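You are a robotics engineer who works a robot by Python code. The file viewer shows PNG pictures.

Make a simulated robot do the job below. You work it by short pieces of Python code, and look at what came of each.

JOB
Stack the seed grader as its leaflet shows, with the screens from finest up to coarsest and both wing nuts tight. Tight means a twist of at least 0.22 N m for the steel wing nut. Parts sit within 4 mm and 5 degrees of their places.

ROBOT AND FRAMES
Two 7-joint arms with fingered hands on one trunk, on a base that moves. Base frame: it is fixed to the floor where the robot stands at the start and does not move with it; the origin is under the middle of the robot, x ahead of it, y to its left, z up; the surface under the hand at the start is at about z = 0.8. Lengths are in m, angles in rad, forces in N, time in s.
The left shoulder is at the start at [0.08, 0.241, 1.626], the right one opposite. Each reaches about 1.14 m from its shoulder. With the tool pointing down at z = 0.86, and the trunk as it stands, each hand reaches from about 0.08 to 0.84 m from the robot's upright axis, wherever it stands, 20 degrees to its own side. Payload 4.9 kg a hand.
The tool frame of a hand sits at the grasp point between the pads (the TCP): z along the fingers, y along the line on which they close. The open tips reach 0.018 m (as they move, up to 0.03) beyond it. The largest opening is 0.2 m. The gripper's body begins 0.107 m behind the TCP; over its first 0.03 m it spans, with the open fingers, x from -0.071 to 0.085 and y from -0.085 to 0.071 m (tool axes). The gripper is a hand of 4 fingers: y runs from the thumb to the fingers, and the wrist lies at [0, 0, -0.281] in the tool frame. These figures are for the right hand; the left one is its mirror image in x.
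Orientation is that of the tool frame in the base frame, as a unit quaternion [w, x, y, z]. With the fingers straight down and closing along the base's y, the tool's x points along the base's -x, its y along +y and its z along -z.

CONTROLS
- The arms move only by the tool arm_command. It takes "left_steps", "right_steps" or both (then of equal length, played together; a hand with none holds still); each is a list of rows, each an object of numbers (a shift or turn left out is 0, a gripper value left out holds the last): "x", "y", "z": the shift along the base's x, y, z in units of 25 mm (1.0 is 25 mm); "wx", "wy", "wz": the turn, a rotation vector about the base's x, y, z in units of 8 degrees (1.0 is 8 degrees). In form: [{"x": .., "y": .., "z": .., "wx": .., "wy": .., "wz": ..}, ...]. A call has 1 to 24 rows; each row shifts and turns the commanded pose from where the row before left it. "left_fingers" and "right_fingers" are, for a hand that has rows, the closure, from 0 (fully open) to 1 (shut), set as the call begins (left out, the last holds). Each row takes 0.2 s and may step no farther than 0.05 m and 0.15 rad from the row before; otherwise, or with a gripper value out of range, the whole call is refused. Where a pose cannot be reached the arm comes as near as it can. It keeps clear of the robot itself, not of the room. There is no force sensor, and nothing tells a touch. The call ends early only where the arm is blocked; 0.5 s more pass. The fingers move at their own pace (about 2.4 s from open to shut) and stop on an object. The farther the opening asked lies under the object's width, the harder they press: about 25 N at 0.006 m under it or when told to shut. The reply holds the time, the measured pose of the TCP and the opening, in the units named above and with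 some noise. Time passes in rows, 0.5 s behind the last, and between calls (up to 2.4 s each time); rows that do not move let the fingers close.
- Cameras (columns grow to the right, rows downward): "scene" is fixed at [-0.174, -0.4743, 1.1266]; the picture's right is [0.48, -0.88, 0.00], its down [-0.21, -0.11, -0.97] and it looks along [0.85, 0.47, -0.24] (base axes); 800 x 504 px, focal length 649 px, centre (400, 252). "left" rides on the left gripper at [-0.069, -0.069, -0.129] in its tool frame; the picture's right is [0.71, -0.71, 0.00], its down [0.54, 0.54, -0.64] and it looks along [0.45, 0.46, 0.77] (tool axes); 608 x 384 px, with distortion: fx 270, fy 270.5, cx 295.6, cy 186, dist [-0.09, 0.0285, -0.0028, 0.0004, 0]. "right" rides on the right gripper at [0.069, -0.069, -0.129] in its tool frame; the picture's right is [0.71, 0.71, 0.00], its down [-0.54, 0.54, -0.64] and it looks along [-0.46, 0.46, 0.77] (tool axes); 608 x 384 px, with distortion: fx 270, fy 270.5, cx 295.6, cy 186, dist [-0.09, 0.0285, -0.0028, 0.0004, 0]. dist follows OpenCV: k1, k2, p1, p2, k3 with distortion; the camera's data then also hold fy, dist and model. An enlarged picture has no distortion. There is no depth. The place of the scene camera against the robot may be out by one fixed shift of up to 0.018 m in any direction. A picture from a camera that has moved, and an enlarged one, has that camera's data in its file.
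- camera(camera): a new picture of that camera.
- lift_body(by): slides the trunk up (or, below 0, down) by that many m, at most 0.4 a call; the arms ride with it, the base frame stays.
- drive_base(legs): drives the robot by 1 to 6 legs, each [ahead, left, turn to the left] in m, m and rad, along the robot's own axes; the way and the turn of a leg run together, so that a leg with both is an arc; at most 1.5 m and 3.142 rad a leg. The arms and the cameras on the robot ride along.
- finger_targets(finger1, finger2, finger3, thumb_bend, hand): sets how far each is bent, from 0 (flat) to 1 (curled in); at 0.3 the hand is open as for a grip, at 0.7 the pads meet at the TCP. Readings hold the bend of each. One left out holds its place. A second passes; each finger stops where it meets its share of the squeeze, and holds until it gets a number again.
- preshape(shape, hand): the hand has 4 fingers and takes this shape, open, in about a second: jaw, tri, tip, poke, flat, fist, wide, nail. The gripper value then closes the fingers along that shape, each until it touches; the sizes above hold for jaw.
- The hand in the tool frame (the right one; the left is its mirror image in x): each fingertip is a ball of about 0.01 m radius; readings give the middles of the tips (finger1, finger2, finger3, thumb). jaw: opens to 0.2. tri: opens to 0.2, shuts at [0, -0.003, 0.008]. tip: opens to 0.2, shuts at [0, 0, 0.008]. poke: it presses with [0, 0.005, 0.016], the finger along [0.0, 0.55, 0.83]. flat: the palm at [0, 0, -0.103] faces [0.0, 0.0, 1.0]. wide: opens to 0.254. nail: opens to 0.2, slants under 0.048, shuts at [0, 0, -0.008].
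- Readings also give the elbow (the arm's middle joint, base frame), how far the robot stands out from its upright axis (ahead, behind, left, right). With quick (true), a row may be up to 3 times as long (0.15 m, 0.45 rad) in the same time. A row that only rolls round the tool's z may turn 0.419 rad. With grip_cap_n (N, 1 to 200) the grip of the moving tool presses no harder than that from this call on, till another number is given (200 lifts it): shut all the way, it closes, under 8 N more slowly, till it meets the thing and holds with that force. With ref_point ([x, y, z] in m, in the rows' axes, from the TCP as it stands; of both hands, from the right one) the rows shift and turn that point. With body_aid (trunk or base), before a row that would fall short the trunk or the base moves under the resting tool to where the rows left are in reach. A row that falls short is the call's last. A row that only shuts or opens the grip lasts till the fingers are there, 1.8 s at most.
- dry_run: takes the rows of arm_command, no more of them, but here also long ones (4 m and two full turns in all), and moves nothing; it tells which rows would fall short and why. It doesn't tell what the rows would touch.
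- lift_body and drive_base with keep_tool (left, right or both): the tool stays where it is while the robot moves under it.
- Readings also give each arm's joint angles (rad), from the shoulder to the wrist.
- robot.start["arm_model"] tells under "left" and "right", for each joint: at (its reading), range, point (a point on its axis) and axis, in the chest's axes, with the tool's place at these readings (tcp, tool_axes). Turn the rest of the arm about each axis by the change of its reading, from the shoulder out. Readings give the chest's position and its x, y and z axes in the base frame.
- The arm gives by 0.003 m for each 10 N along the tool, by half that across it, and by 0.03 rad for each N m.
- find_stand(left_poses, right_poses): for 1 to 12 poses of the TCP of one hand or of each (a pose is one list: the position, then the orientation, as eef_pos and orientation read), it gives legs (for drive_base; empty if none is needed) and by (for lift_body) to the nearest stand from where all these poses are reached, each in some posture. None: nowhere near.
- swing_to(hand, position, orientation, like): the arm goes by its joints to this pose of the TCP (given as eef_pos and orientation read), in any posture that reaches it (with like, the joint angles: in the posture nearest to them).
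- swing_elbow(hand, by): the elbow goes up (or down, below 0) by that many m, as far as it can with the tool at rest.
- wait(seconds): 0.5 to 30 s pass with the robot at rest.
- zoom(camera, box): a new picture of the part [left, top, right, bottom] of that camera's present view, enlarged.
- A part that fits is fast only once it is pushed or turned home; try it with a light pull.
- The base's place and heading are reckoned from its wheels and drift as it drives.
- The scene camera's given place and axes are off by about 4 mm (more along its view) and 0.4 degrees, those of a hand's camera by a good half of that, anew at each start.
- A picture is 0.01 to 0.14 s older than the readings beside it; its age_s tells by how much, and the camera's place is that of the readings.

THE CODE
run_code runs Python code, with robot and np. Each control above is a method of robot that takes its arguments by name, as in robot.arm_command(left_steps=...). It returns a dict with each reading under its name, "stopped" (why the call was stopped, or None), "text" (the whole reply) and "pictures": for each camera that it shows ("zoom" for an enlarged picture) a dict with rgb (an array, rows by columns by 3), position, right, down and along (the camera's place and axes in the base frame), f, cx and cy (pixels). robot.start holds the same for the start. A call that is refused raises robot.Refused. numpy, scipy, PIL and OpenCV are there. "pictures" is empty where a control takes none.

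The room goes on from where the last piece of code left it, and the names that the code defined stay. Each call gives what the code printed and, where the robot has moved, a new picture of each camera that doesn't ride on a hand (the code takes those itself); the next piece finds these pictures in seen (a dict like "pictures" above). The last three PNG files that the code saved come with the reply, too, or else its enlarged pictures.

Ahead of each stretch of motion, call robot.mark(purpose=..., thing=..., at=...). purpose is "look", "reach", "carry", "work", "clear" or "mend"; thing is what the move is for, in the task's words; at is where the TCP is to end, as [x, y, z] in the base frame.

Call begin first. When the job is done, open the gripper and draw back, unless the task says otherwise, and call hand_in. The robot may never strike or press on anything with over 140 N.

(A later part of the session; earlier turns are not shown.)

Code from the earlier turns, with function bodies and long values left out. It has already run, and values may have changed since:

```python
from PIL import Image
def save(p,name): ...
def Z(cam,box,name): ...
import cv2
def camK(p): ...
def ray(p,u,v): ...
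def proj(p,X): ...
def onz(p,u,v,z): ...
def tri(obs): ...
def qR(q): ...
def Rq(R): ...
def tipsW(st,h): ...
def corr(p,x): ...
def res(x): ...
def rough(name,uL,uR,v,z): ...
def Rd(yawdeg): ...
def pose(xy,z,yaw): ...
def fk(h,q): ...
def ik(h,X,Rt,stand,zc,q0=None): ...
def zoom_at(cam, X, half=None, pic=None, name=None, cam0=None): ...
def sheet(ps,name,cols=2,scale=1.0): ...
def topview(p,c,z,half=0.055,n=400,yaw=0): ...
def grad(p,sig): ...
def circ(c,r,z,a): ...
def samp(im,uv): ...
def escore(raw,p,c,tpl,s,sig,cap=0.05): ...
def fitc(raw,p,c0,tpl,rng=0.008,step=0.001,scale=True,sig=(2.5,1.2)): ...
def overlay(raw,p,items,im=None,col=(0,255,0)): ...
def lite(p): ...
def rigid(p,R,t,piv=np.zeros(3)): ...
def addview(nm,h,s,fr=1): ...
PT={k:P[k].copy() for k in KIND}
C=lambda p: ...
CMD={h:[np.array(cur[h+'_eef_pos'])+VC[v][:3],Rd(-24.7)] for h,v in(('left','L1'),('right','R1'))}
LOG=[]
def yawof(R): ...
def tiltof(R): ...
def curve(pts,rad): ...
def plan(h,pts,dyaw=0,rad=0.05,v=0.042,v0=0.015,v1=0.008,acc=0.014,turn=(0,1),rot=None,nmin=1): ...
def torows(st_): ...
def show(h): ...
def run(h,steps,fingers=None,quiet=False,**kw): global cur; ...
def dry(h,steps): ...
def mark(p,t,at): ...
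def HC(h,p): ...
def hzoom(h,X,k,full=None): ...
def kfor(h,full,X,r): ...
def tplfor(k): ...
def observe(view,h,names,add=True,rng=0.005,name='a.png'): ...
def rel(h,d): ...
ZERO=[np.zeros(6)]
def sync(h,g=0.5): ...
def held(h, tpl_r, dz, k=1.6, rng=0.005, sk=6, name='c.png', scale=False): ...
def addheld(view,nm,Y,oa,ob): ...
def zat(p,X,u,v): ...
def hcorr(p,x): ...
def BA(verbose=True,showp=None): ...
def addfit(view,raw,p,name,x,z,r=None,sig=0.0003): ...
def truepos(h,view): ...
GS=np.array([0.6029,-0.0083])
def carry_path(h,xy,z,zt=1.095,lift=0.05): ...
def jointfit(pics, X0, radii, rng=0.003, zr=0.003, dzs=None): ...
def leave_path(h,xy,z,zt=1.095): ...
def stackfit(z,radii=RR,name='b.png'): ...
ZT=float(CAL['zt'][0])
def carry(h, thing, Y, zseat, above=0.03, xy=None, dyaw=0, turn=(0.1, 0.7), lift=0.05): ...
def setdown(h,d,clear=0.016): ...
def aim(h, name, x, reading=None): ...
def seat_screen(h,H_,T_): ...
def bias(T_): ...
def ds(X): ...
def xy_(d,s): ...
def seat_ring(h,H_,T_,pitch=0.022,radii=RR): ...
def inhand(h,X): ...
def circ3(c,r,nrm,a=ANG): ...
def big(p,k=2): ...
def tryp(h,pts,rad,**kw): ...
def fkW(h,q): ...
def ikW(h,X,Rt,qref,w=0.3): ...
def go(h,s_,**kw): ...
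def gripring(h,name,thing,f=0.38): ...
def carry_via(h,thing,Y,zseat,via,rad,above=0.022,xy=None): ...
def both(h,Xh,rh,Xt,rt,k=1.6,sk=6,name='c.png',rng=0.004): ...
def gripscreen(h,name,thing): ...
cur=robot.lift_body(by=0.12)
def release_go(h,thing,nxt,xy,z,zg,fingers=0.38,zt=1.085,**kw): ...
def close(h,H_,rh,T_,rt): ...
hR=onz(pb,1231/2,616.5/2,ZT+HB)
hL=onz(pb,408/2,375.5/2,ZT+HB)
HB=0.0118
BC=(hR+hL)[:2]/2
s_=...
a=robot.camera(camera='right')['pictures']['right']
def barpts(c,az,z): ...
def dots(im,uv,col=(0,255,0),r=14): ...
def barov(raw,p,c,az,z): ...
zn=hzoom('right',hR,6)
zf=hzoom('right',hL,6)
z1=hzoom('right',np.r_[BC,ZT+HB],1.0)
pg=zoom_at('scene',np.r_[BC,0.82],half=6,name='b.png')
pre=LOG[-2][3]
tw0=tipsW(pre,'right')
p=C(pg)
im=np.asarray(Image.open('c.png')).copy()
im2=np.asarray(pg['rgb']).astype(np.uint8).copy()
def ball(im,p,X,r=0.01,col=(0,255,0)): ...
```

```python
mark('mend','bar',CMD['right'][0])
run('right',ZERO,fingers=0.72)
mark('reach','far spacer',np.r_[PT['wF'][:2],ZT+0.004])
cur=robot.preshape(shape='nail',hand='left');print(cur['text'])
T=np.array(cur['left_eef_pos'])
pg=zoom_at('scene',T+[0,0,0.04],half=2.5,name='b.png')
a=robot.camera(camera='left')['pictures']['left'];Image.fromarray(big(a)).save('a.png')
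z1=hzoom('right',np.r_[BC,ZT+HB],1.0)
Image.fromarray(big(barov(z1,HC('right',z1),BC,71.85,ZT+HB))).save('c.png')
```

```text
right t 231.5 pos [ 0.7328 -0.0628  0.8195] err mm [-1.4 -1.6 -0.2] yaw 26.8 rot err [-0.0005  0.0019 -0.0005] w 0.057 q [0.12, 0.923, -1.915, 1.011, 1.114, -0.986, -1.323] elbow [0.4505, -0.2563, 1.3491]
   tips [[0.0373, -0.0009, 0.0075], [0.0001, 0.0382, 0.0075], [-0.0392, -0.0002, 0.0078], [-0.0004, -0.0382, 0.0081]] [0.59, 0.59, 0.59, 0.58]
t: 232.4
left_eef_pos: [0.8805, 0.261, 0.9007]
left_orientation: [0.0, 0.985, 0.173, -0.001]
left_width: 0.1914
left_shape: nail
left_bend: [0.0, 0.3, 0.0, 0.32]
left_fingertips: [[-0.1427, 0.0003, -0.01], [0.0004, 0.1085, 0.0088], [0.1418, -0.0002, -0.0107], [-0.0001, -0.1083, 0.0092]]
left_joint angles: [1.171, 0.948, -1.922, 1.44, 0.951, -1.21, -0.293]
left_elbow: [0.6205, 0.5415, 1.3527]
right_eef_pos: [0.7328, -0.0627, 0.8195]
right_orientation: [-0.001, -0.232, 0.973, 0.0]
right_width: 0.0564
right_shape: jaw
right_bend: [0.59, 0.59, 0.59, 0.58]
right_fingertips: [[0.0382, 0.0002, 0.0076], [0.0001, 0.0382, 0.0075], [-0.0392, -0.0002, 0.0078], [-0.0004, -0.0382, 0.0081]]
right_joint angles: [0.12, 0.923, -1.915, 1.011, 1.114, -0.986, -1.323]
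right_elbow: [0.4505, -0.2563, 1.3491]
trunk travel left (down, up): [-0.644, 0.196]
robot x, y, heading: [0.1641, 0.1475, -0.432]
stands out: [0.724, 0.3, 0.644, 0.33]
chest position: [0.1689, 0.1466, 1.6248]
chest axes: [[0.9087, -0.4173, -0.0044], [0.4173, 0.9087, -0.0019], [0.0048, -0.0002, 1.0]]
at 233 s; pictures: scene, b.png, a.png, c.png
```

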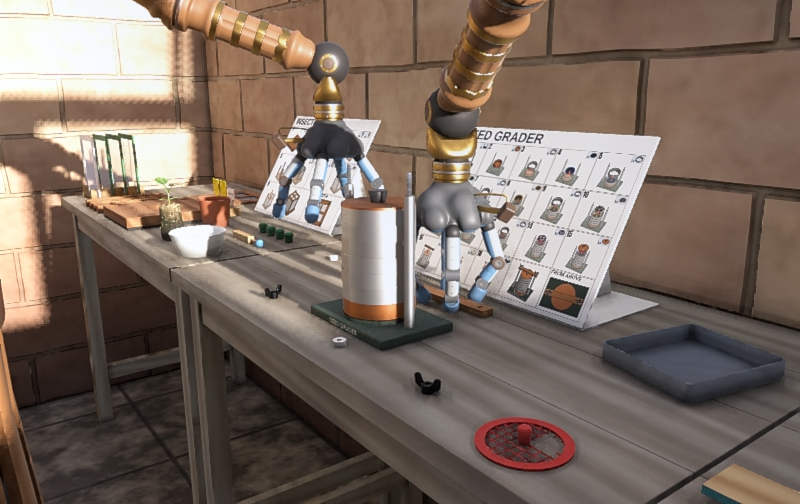

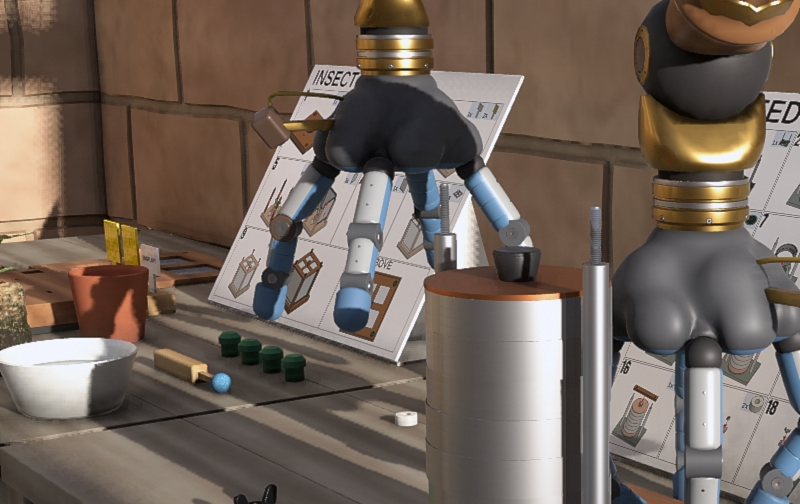

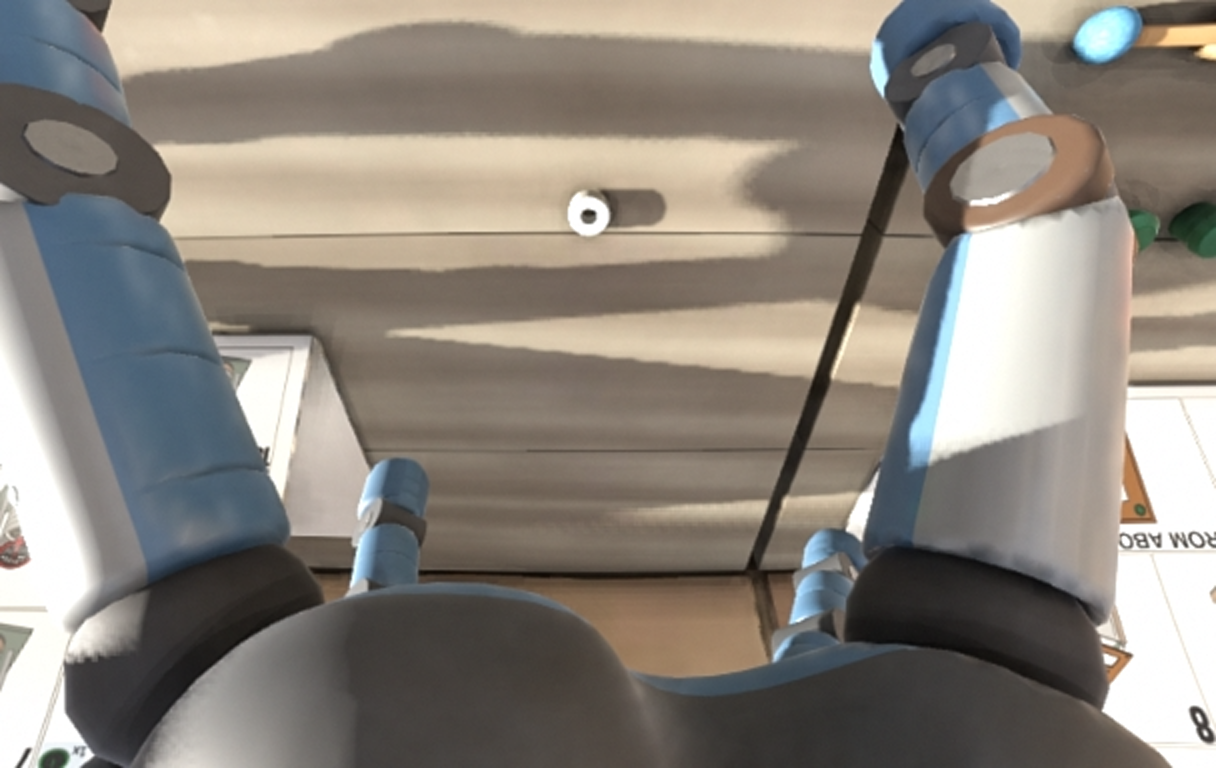

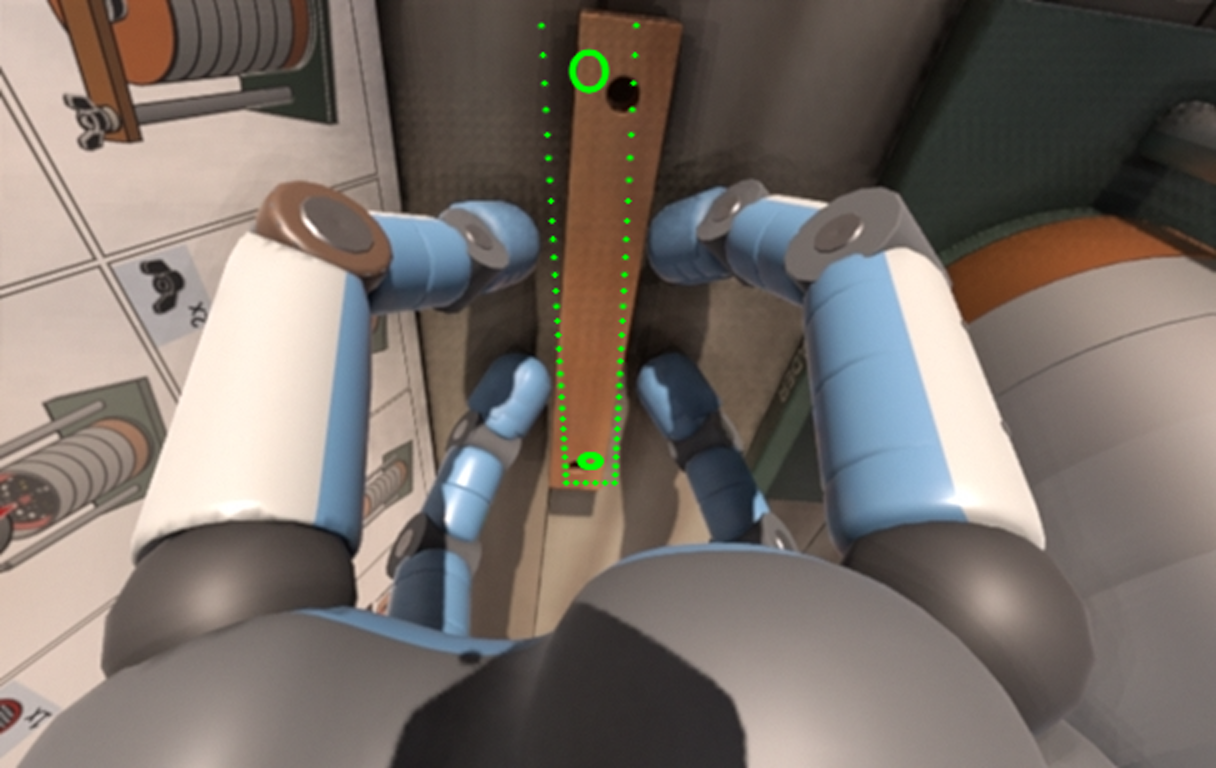

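```python
oL=observe('L22','left',['wF'],add=True);aim('left','wF',oL['wF'])
X=PT['wF']
go('left',plan('left',[np.r_[X[:2],ZT+0.06],np.r_[X[:2],ZT+0.028]],v=0.008,v0=0.008,v1=0.006,rad=0.02),fingers=0.85)
T=np.array(cur['left_eef_pos'])
pg=zoom_at('scene',T+[0,0,0.02],half=5,name='b.png')
a=hzoom('left',T-[0,0,0.005],1.6);Image.fromarray(big(a)).save('a.png')
```

```text
wF d mm [0.5 2.3] scale 1.000 score 0.67
left t 234.8 pos [0.8776 0.2575 0.8288] err mm [-1.7 -0.8 -0.6] yaw -160.1 rot err [-0.0027  0.0036  0.0021] w 0.0676 q [1.1, 0.866, -1.927, 1.244, 0.934, -1.093, -0.356] elbow [0.6168, 0.5096, 1.3266]
   tips [[-0.1455, -0.0001, -0.0134], [0.0007, 0.0372, -0.0031], [0.1464, -0.0003, -0.0129], [0.0, -0.0488, 0.0083]] [0.0, 0.62, 0.0, 0.54]
at 236 s; pictures: scene, b.png, a.png
```

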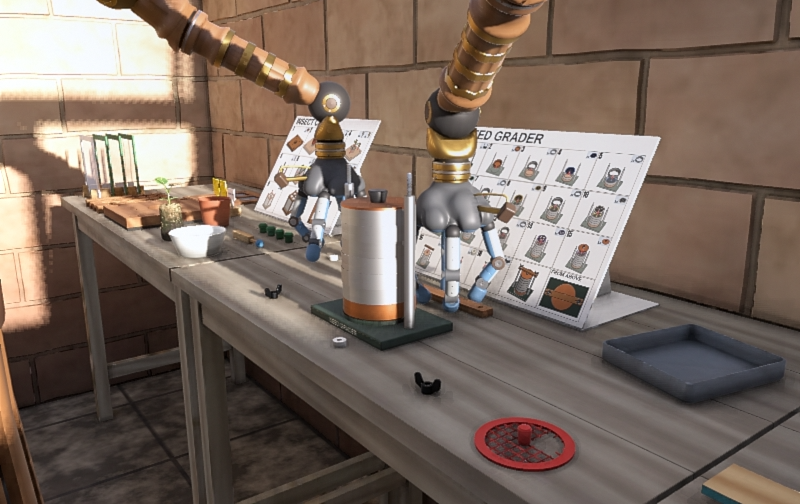

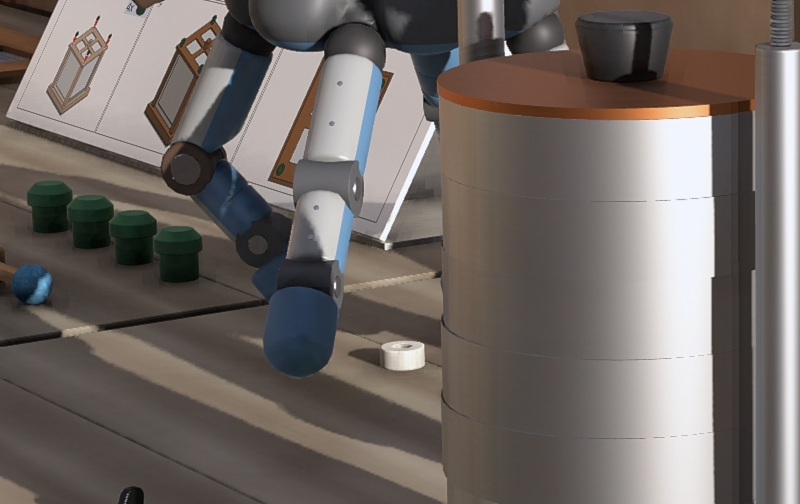

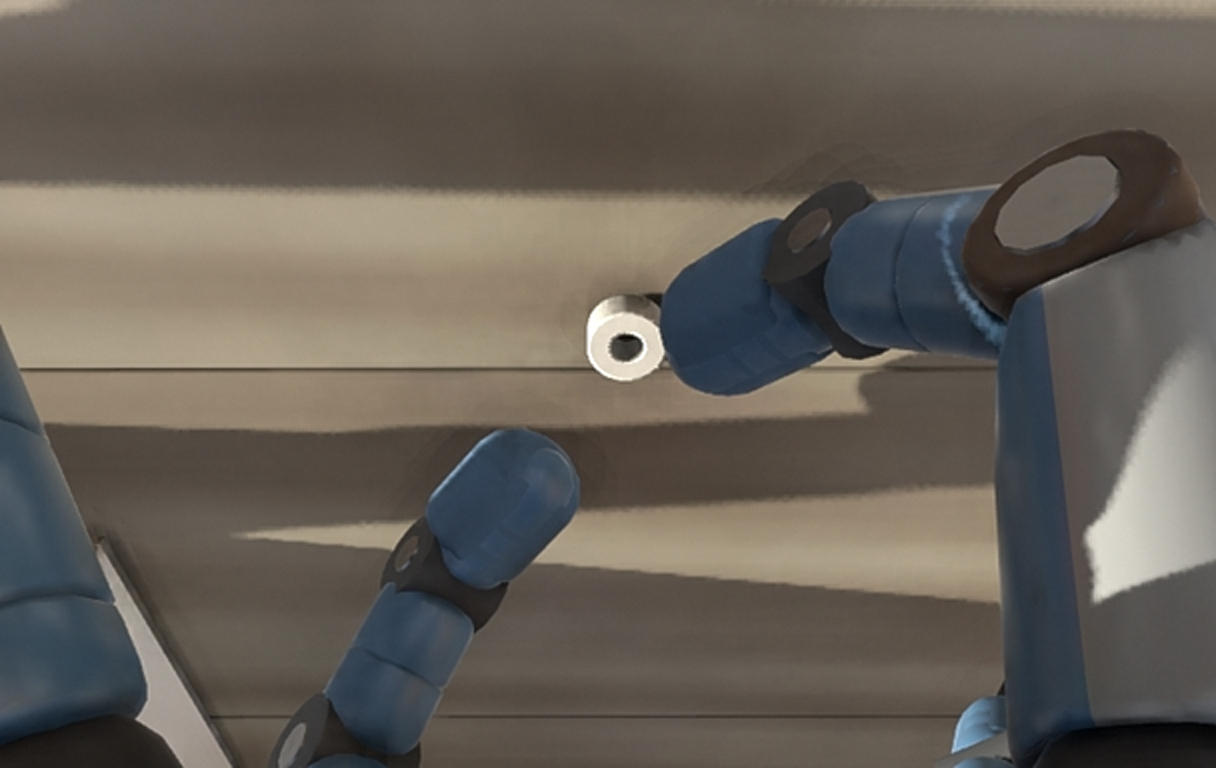

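```python
print(robot.dry_run(left_steps=[{'x':0}])['text'])
def holefit(h,X0,r=0.0038,rng=0.004,k=6,raw=None):
    raw=raw or hzoom(h,X0,k);p=HC(h,raw)
    x,sc=fitc(raw,p,X0,[(r,X0[2])],rng=rng,step=0.0005,scale=False,sig=(3,2));return np.r_[x[:2],X0[2]],sc,overlay(raw,p,[(x,r,X0[2])])
p=HC('right',z1)
n0=onz(p,623/2,94/2,ZT+HB);f0=onz(p,577/2,465/2,ZT+HB)
n1,s1,i1=holefit('right',n0,rng=0.002);f1,s2,i2=holefit('right',f0,rng=0.002,r=0.0042)
print(n1,f1,s1,s2,np.linalg.norm(n1-f1),np.degrees(np.arctan2(*(f1-n1)[1::-1])),(n1+f1)/2,cur['right_eef_pos'])
sheet([i1,i2],'a.png')
```

```text
every row is in reach
left fingertips at the last pose, as now bent (base frame): [[0.741, 0.209, 0.843], [0.887, 0.235, 0.838], [1.016, 0.308, 0.843], [0.87, 0.283, 0.838]]
[ 0.7051 -0.1258  0.8132] [0.7639 0.0085 0.8132] 0.5955847916065786 0.6528947908429642 0.14665408028722166 66.37084553699245 [ 0.7345 -0.0587  0.8132] [0.7328, -0.0628, 0.8195]
at 236 s; pictures: scene, a.png
```

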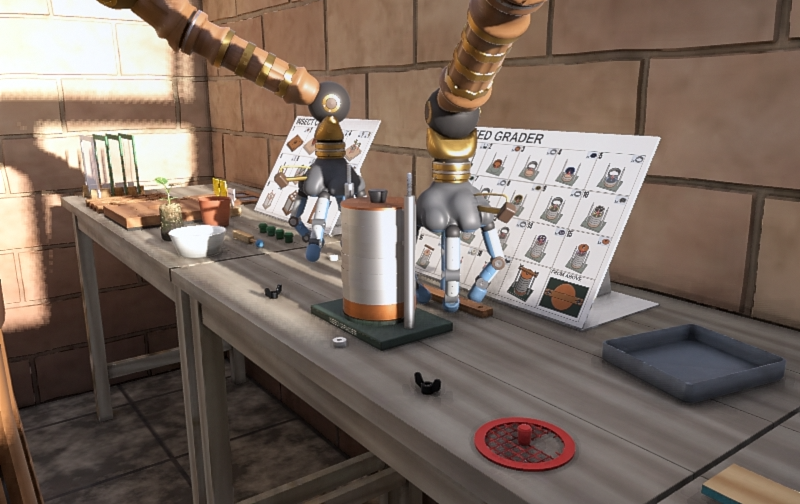

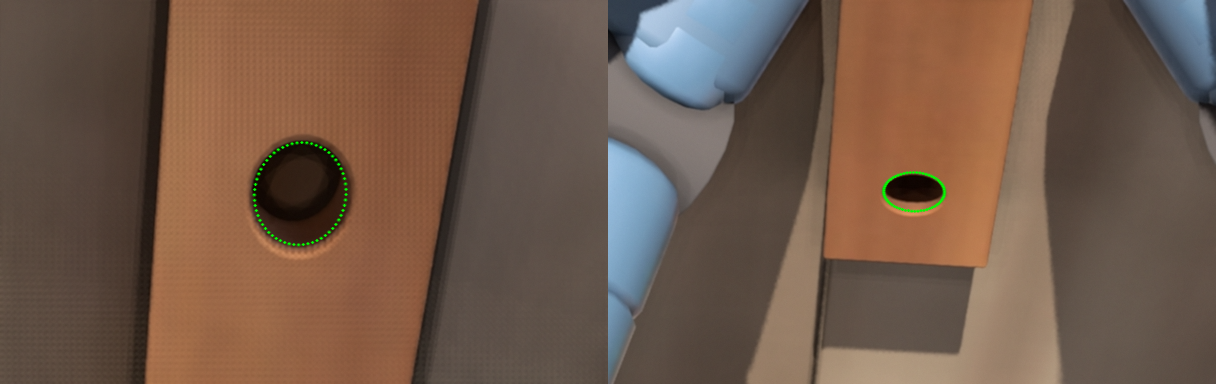

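```python
mark('mend','bar',[0.7346,-0.0584,0.8195])
run('right',plan('right',[rel('right',[0.0018,0.0043,0.0])],dyaw=-5.4,v=0.003,v0=0.003,v1=0.003),quiet=True)
run('right',ZERO*2,fingers=0.81,grip_cap_n=12)
BC=np.array([0.7346,-0.0584])
z1=hzoom('right',np.r_[BC,ZT+HB],1.0)
Image.fromarray(big(barov(z1,HC('right',z1),BC,66.4,ZT+HB))).save('a.png')
pg=zoom_at('scene',np.r_[BC,0.82],half=6,name='b.png')
```

```text
right t 238.1 pos [ 0.7349 -0.0572  0.8227] err mm [-1.1 -0.3  3. ] yaw 21.3 rot err [-0.0007  0.0039 -0.0023] w 0.0398 q [0.108, 0.916, -1.892, 1.004, 1.105, -1.004, -1.232] elbow [0.451, -0.2478, 1.341]
   tips [[0.0222, 0.0027, 0.0041], [0.0027, 0.0229, 0.0041], [-0.0222, -0.0028, 0.0045], [-0.0002, -0.023, 0.0051]] [0.66, 0.66, 0.66, 0.62]
at 238 s; pictures: scene, a.png, b.png
```

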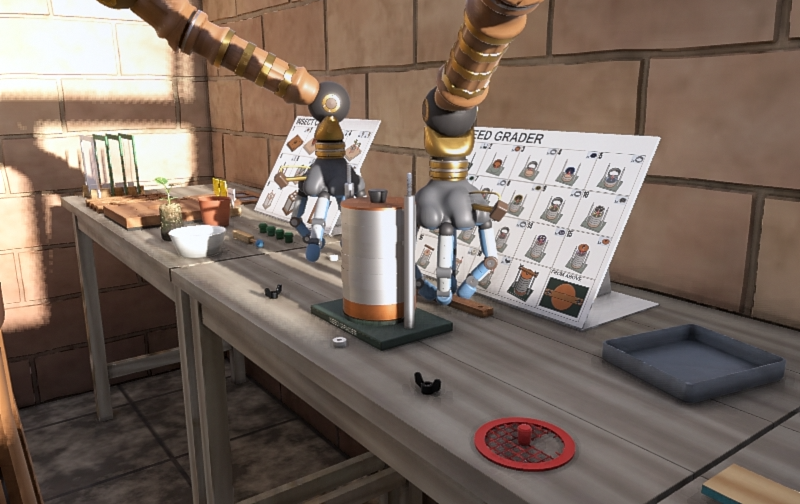

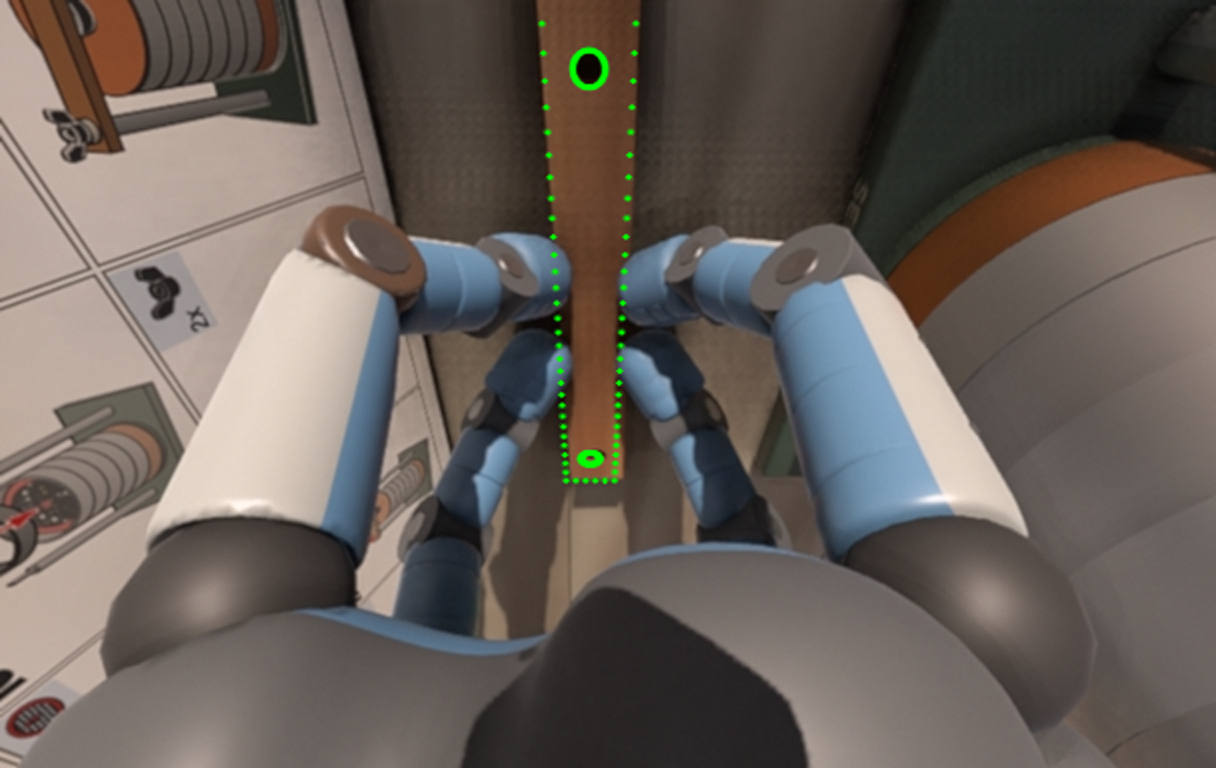

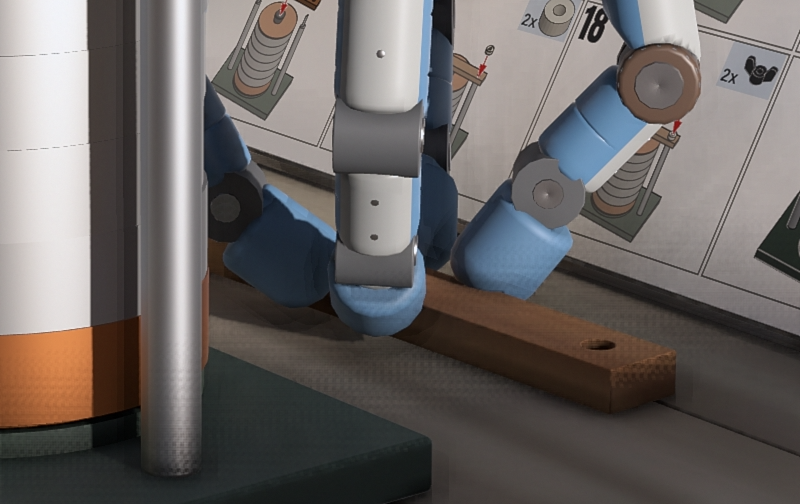

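```python
mark('mend','bar',[0.7346,-0.0584,0.819])
run('right',ZERO*2+[np.array([0,0,0.008,0,0,0]),np.array([0,0,0.012,0,0,0])],fingers=0.74,quiet=True)
go('right',plan('right',[rel('right',[0.0005,0,0.004])],dyaw=-45,v=0.01),fingers=0.835)
cur=robot.finger_targets(finger2=0.05,thumb_bend=0.05,hand='right');show('right')
n1,s1,i1=holefit('right',np.r_[BC-0.0736*np.array([np.cos(1.159),np.sin(1.159)]),ZT+HB],rng=0.005);f1,s2,i2=holefit('right',np.r_[BC+0.0736*np.array([np.cos(1.159),np.sin(1.159)]),ZT+HB],rng=0.005,r=0.0042)
print(n1,f1,s1,s2,np.linalg.norm(n1-f1),np.degrees(np.arctan2(*(f1-n1)[1::-1])),(n1+f1)/2,cur['right_eef_pos'])
sheet([i1,i2],'c.png')
z1=hzoom('right',np.r_[BC,ZT+HB],1.0)
Image.fromarray(big(barov(z1,HC('right',z1),BC,66.4,ZT+HB))).save('a.png')
```

```text
right t 241.6 pos [ 0.7346 -0.0574  0.8444] err mm [-1.9 -0.5  0.7] yaw -23.8 rot err [-0.0015  0.0024 -0.0038] w 0.0325 q [0.168, 0.88, -1.796, 1.084, 1.0, -1.103, -0.449] elbow [0.4388, -0.2643, 1.3324]
   tips [[0.0268, 0.0005, 0.0071], [-0.0001, 0.0262, 0.0084], [-0.0273, 0.0002, 0.0084], [0.0, -0.0262, 0.0082]] [0.63, 0.63, 0.63, 0.64]
right t 242.8 pos [ 0.7346 -0.0574  0.8444] err mm [-1.9 -0.5  0.7] yaw -23.5 rot err [-0.0015  0.0024  0.0002] w 0.0521 q [0.169, 0.881, -1.798, 1.084, 0.998, -1.103, -0.45] elbow [0.4374, -0.2617, 1.3344]
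   tips [[0.0268, 0.0005, 0.0071], [0.0, 0.048, 0.015], [-0.0273, 0.0002, 0.0084], [0.0002, -0.0605, 0.0145]] [0.63, 0.53, 0.63, 0.56]
[ 0.7048 -0.1257  0.8132] [0.7625 0.0088 0.8132] 0.49853402181230005 0.36229362492539946 0.14631064128153165 66.76054208754202 [ 0.7336 -0.0585  0.8132] [0.7346, -0.0574, 0.8444]
at 243 s; pictures: scene, c.png, a.png
```

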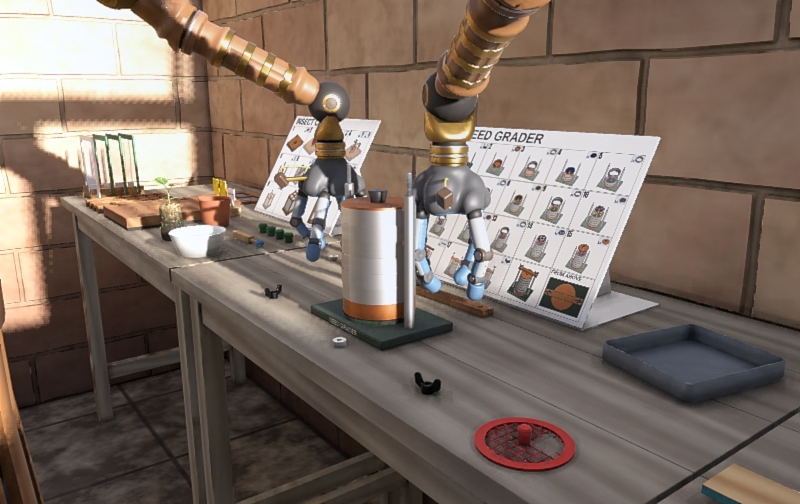

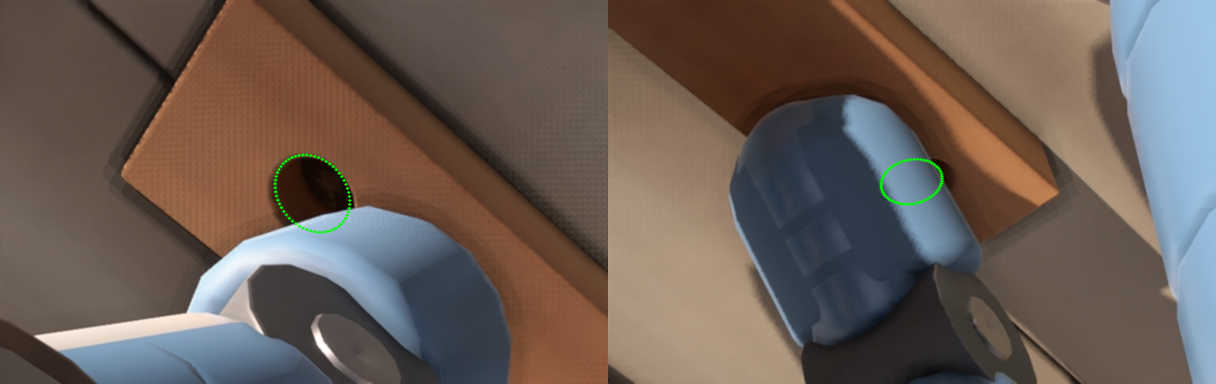

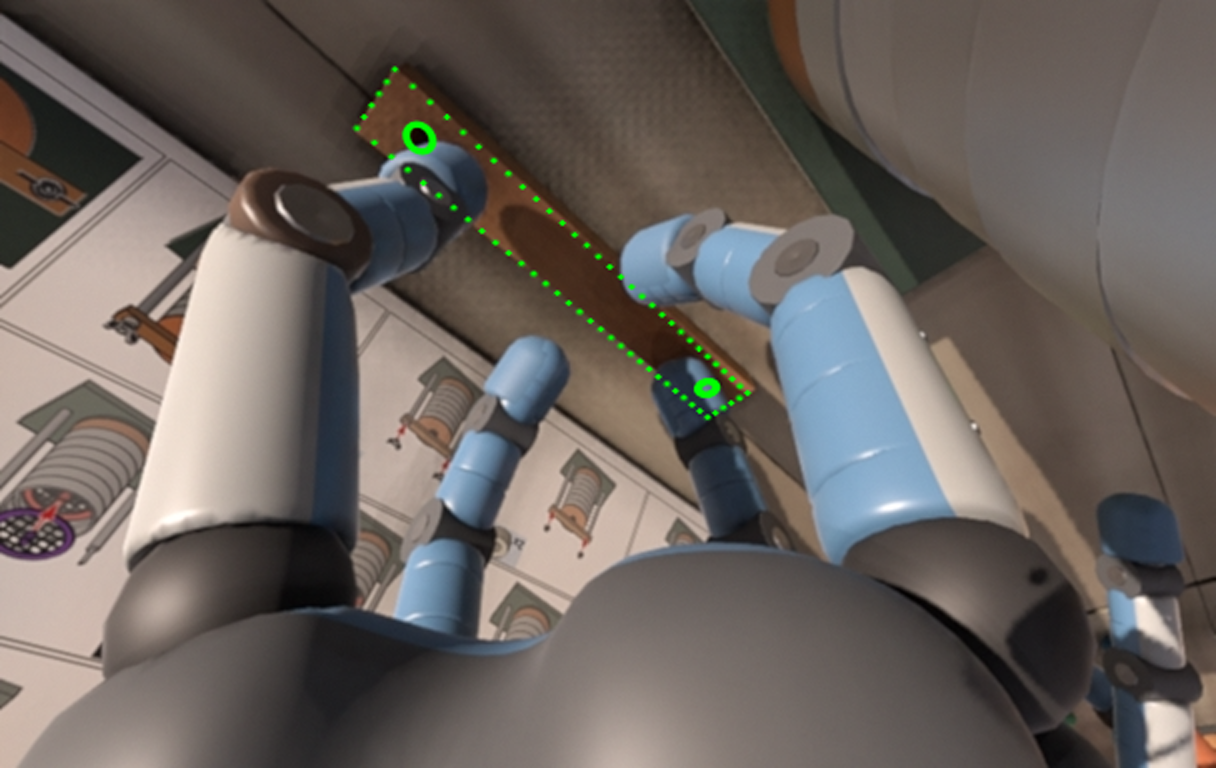

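```python
print(robot.dry_run(right_steps=[{'x':0}])['text'])
z1=hzoom('right',np.r_[BC,ZT+HB],1.0)
Image.fromarray(big(barov(z1,HC('right',z1),BC,66.4,ZT+HB))).save('a.png')
pg=zoom_at('scene',np.r_[BC,0.84],half=4,name='b.png')
```

```text
every row is in reach
right fingertips at the last pose, as now bent (base frame): [[0.71, -0.047, 0.836], [0.754, -0.013, 0.829], [0.76, -0.068, 0.836], [0.711, -0.113, 0.829]]
at 243 s; pictures: scene, a.png, b.png
```

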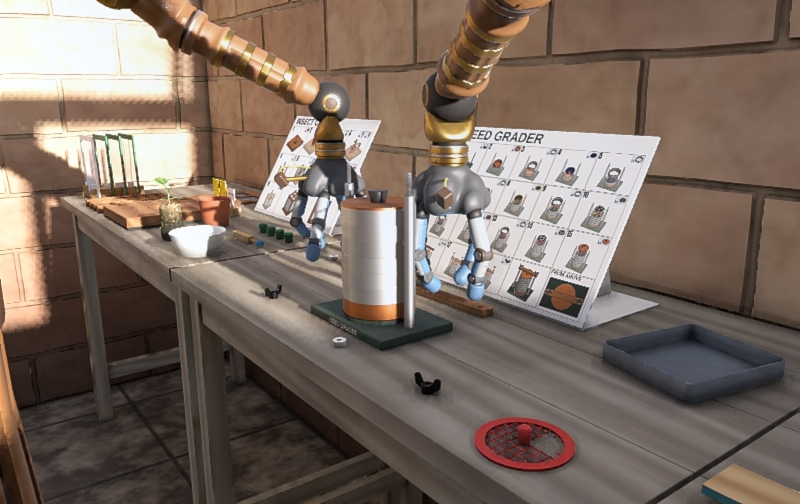

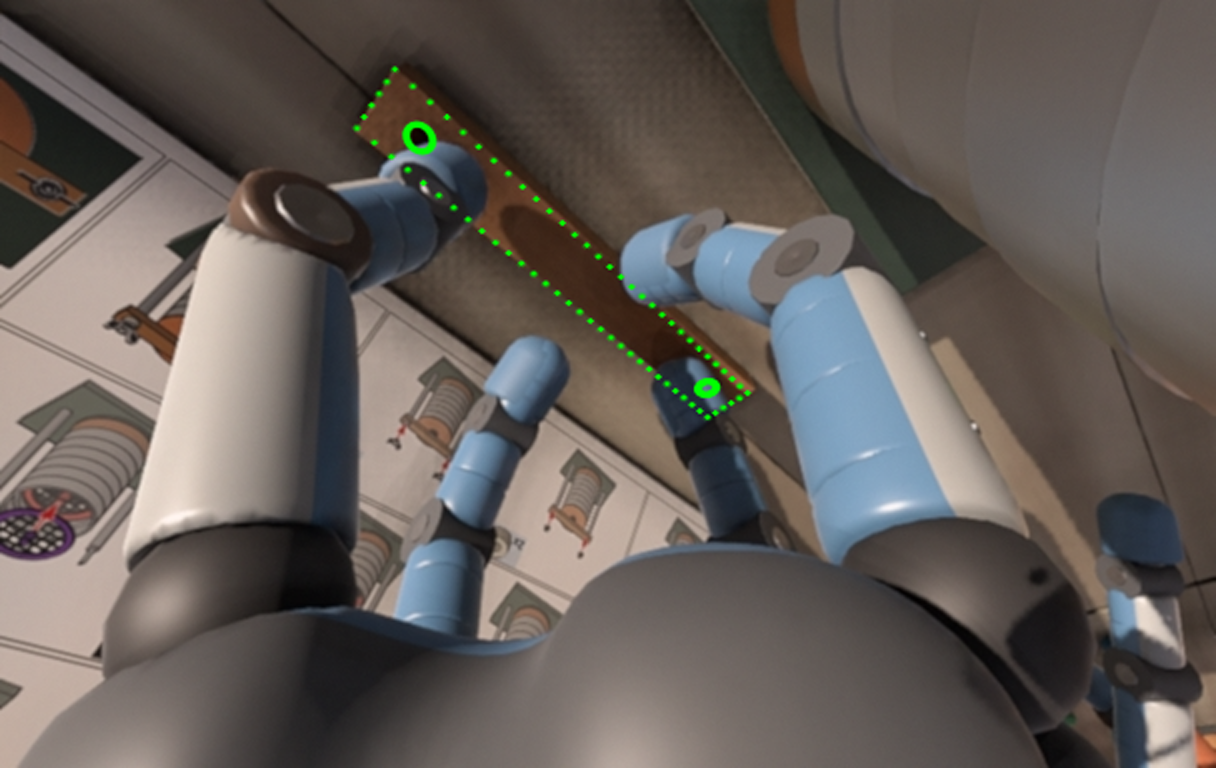

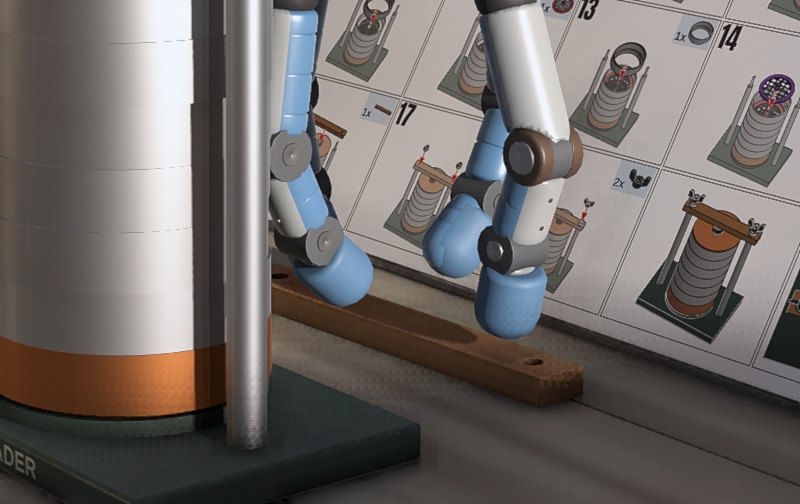

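```python
cur=robot.wait(seconds=2.5);show('right');show('left')
z1=hzoom('right',np.r_[BC,ZT+HB],1.0)
Image.fromarray(big(barov(z1,HC('right',z1),BC,66.4,ZT+HB))).save('a.png')
```

```text
right t 245.3 pos [ 0.7346 -0.0573  0.8444] err mm [-1.9 -0.4  0.7] yaw -23.5 rot err [-0.0015  0.0024  0.0002] w 0.1368 q [0.169, 0.881, -1.798, 1.084, 0.998, -1.103, -0.45] elbow [0.4357, -0.2631, 1.3362]
   tips [[0.0268, 0.0005, 0.0071], [0.0003, 0.1086, 0.009], [-0.0273, 0.0002, 0.0084], [-0.0005, -0.1486, -0.0159]] [0.63, 0.3, 0.63, 0.09]
left t 245.3 pos [0.8777 0.2579 0.829 ] err mm [-1.6 -0.4 -0.4] yaw -160.1 rot err [-0.0003  0.002   0.0021] w 0.0294 q [1.101, 0.867, -1.929, 1.246, 0.932, -1.093, -0.354] elbow [0.6186, 0.5091, 1.3266]
   tips [[-0.1456, 0.0002, -0.014], [-0.0002, 0.0252, -0.0079], [0.1465, 0.0004, -0.0136], [-0.0003, -0.0248, -0.0085]] [0.0, 0.7, 0.0, 0.59]
at 245 s; pictures: scene, a.png
```

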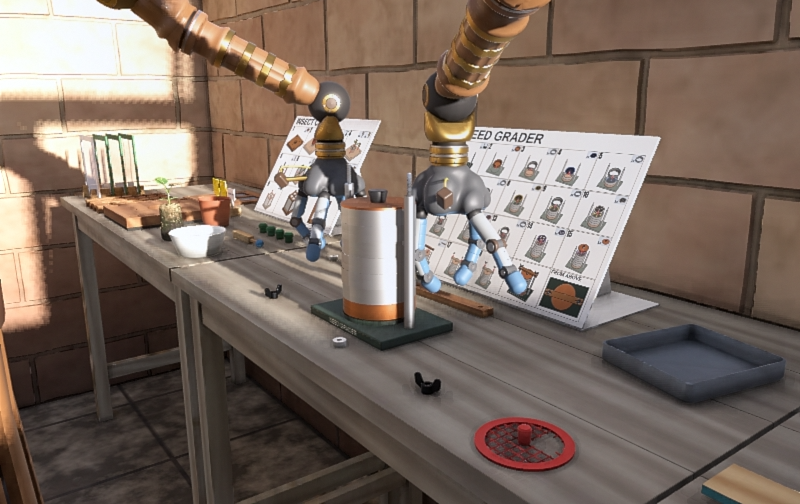

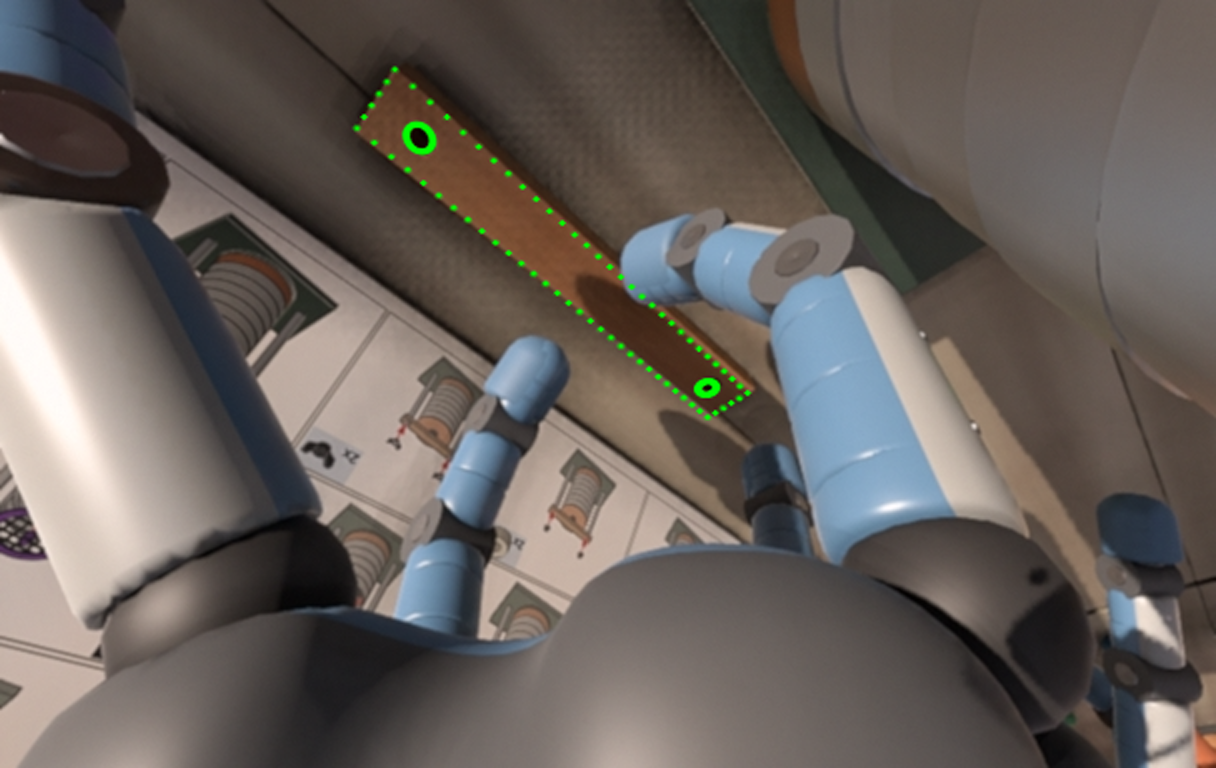

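```python
go('right',plan('right',[rel('right',[-0.0004,-0.001,-0.01]),rel('right',[-0.0004,-0.001,-0.0248])],rad=0.005,v=0.01,v0=0.008,v1=0.003))
cur=robot.finger_targets(finger1=0.72,finger3=0.72,hand='right');show('right')
z1=hzoom('right',np.r_[BC,ZT+HB],1.0)
Image.fromarray(big(barov(z1,HC('right',z1),BC,66.4,ZT+HB))).save('a.png')
pg=zoom_at('scene',np.r_[BC,0.82],half=6,name='b.png')
```

```text
right t 246.4 pos [ 0.7346 -0.0591  0.8199] err mm [-1.5 -1.2  1. ] yaw -23.5 rot err [-0.0015  0.0024  0.0002] w 0.14 q [0.126, 0.86, -1.796, 0.995, 1.019, -1.049, -0.485] elbow [0.4386, -0.2464, 1.3278]
   tips [[0.0268, 0.0005, 0.0071], [-0.0006, 0.1253, 0.0], [-0.0273, 0.0002, 0.0084], [0.0005, -0.1493, -0.0178]] [0.63, 0.19, 0.63, 0.1]
right t 247.7 pos [ 0.7356 -0.0591  0.8216] err mm [-0.5 -1.2  2.7] yaw -23.5 rot err [-0.0015  0.0024  0.0002] w 0.14 q [0.127, 0.862, -1.796, 0.997, 1.019, -1.051, -0.483] elbow [0.4363, -0.2442, 1.3269]
   tips [[0.0216, 0.0006, 0.0106], [-0.0006, 0.1393, -0.0107], [-0.0196, -0.0002, 0.0095], [0.0, -0.1512, -0.0181]] [0.65, 0.1, 0.65, 0.1]
at 248 s; pictures: scene, a.png, b.png
```

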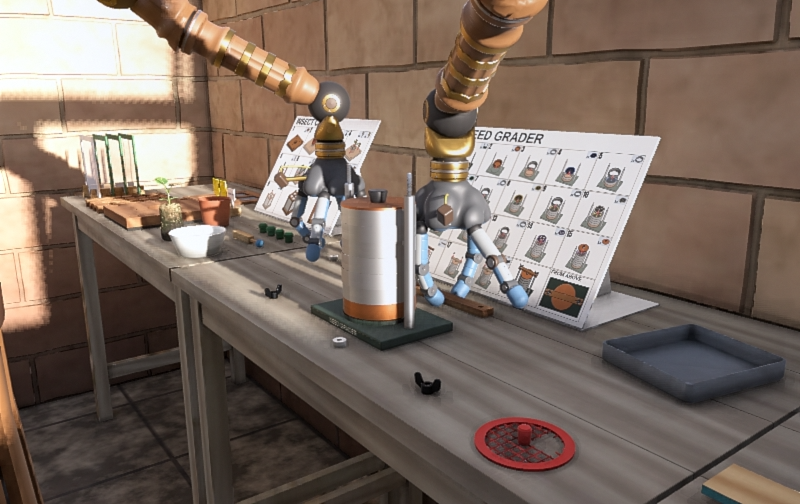

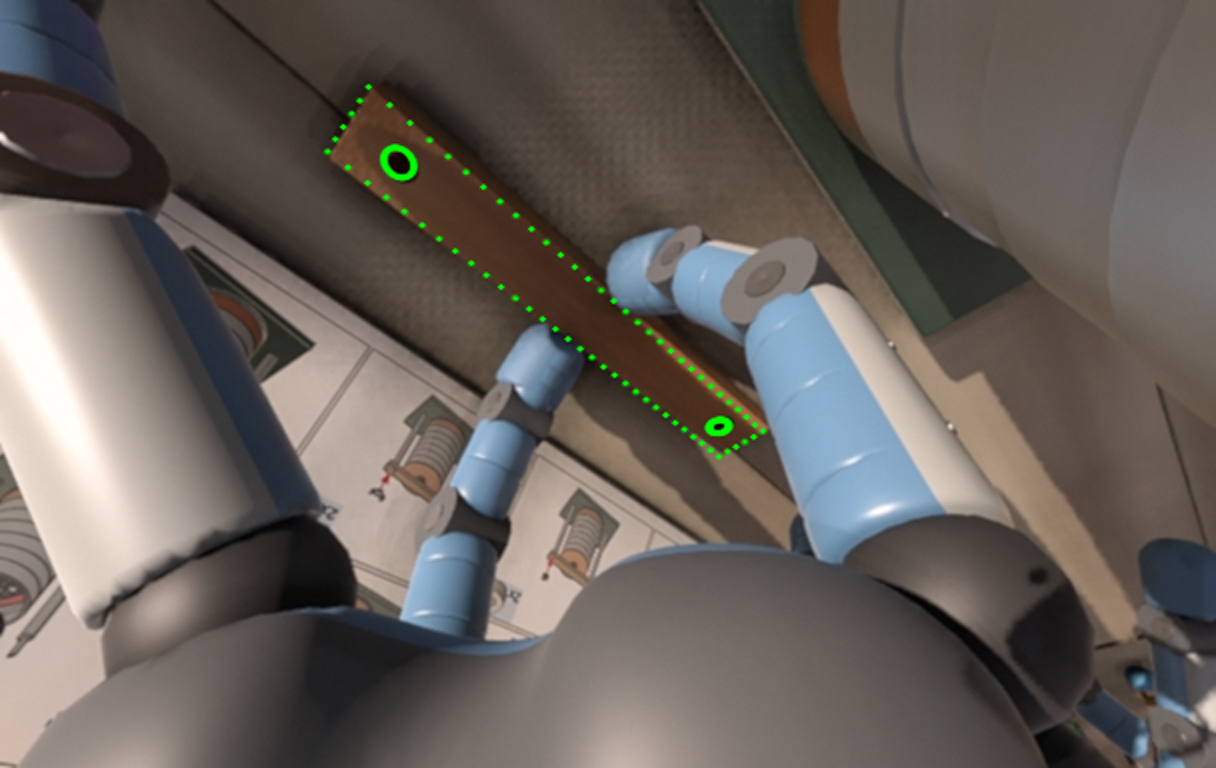

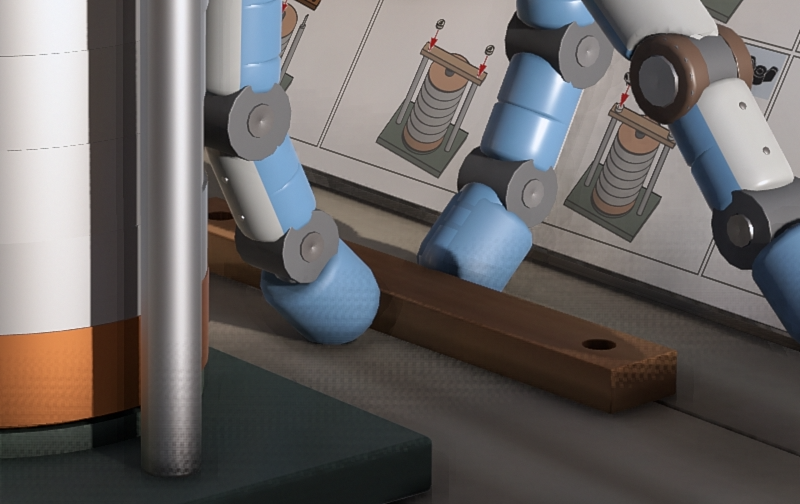

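```python
mark('carry','bar',np.r_[GS,1.016])
go('right',plan('right',[rel('right',[0,0,0.035])],v=0.012,v0=0.004,v1=0.008,acc=0.005))
T=np.array(cur['right_eef_pos'])
z1=hzoom('right',T-[0,0,0.007],1.0)
Image.fromarray(big(barov(z1,HC('right',z1),BC,66.4,T[2]-0.007))).save('a.png')
pg=zoom_at('scene',np.r_[BC,0.85],half=6)
Image.fromarray(barov(pg,C(pg),BC,66.4,T[2]-0.007)).save('b.png')
```

```text
right t 248.9 pos [ 0.7352 -0.057   0.854 ] err mm [-0.9  0.9  0.1] yaw -23.7 rot err [-0.0015  0.0024 -0.0018] w 0.1403 q [0.185, 0.89, -1.803, 1.121, 0.995, -1.119, -0.435] elbow [0.4367, -0.2692, 1.3363]
   tips [[0.0213, 0.0004, 0.0106], [-0.0006, 0.1393, -0.0107], [-0.0189, 0.0004, 0.0114], [0.0, -0.1512, -0.0181]] [0.64, 0.1, 0.65, 0.1]
at 249 s; pictures: scene, a.png, b.png
```

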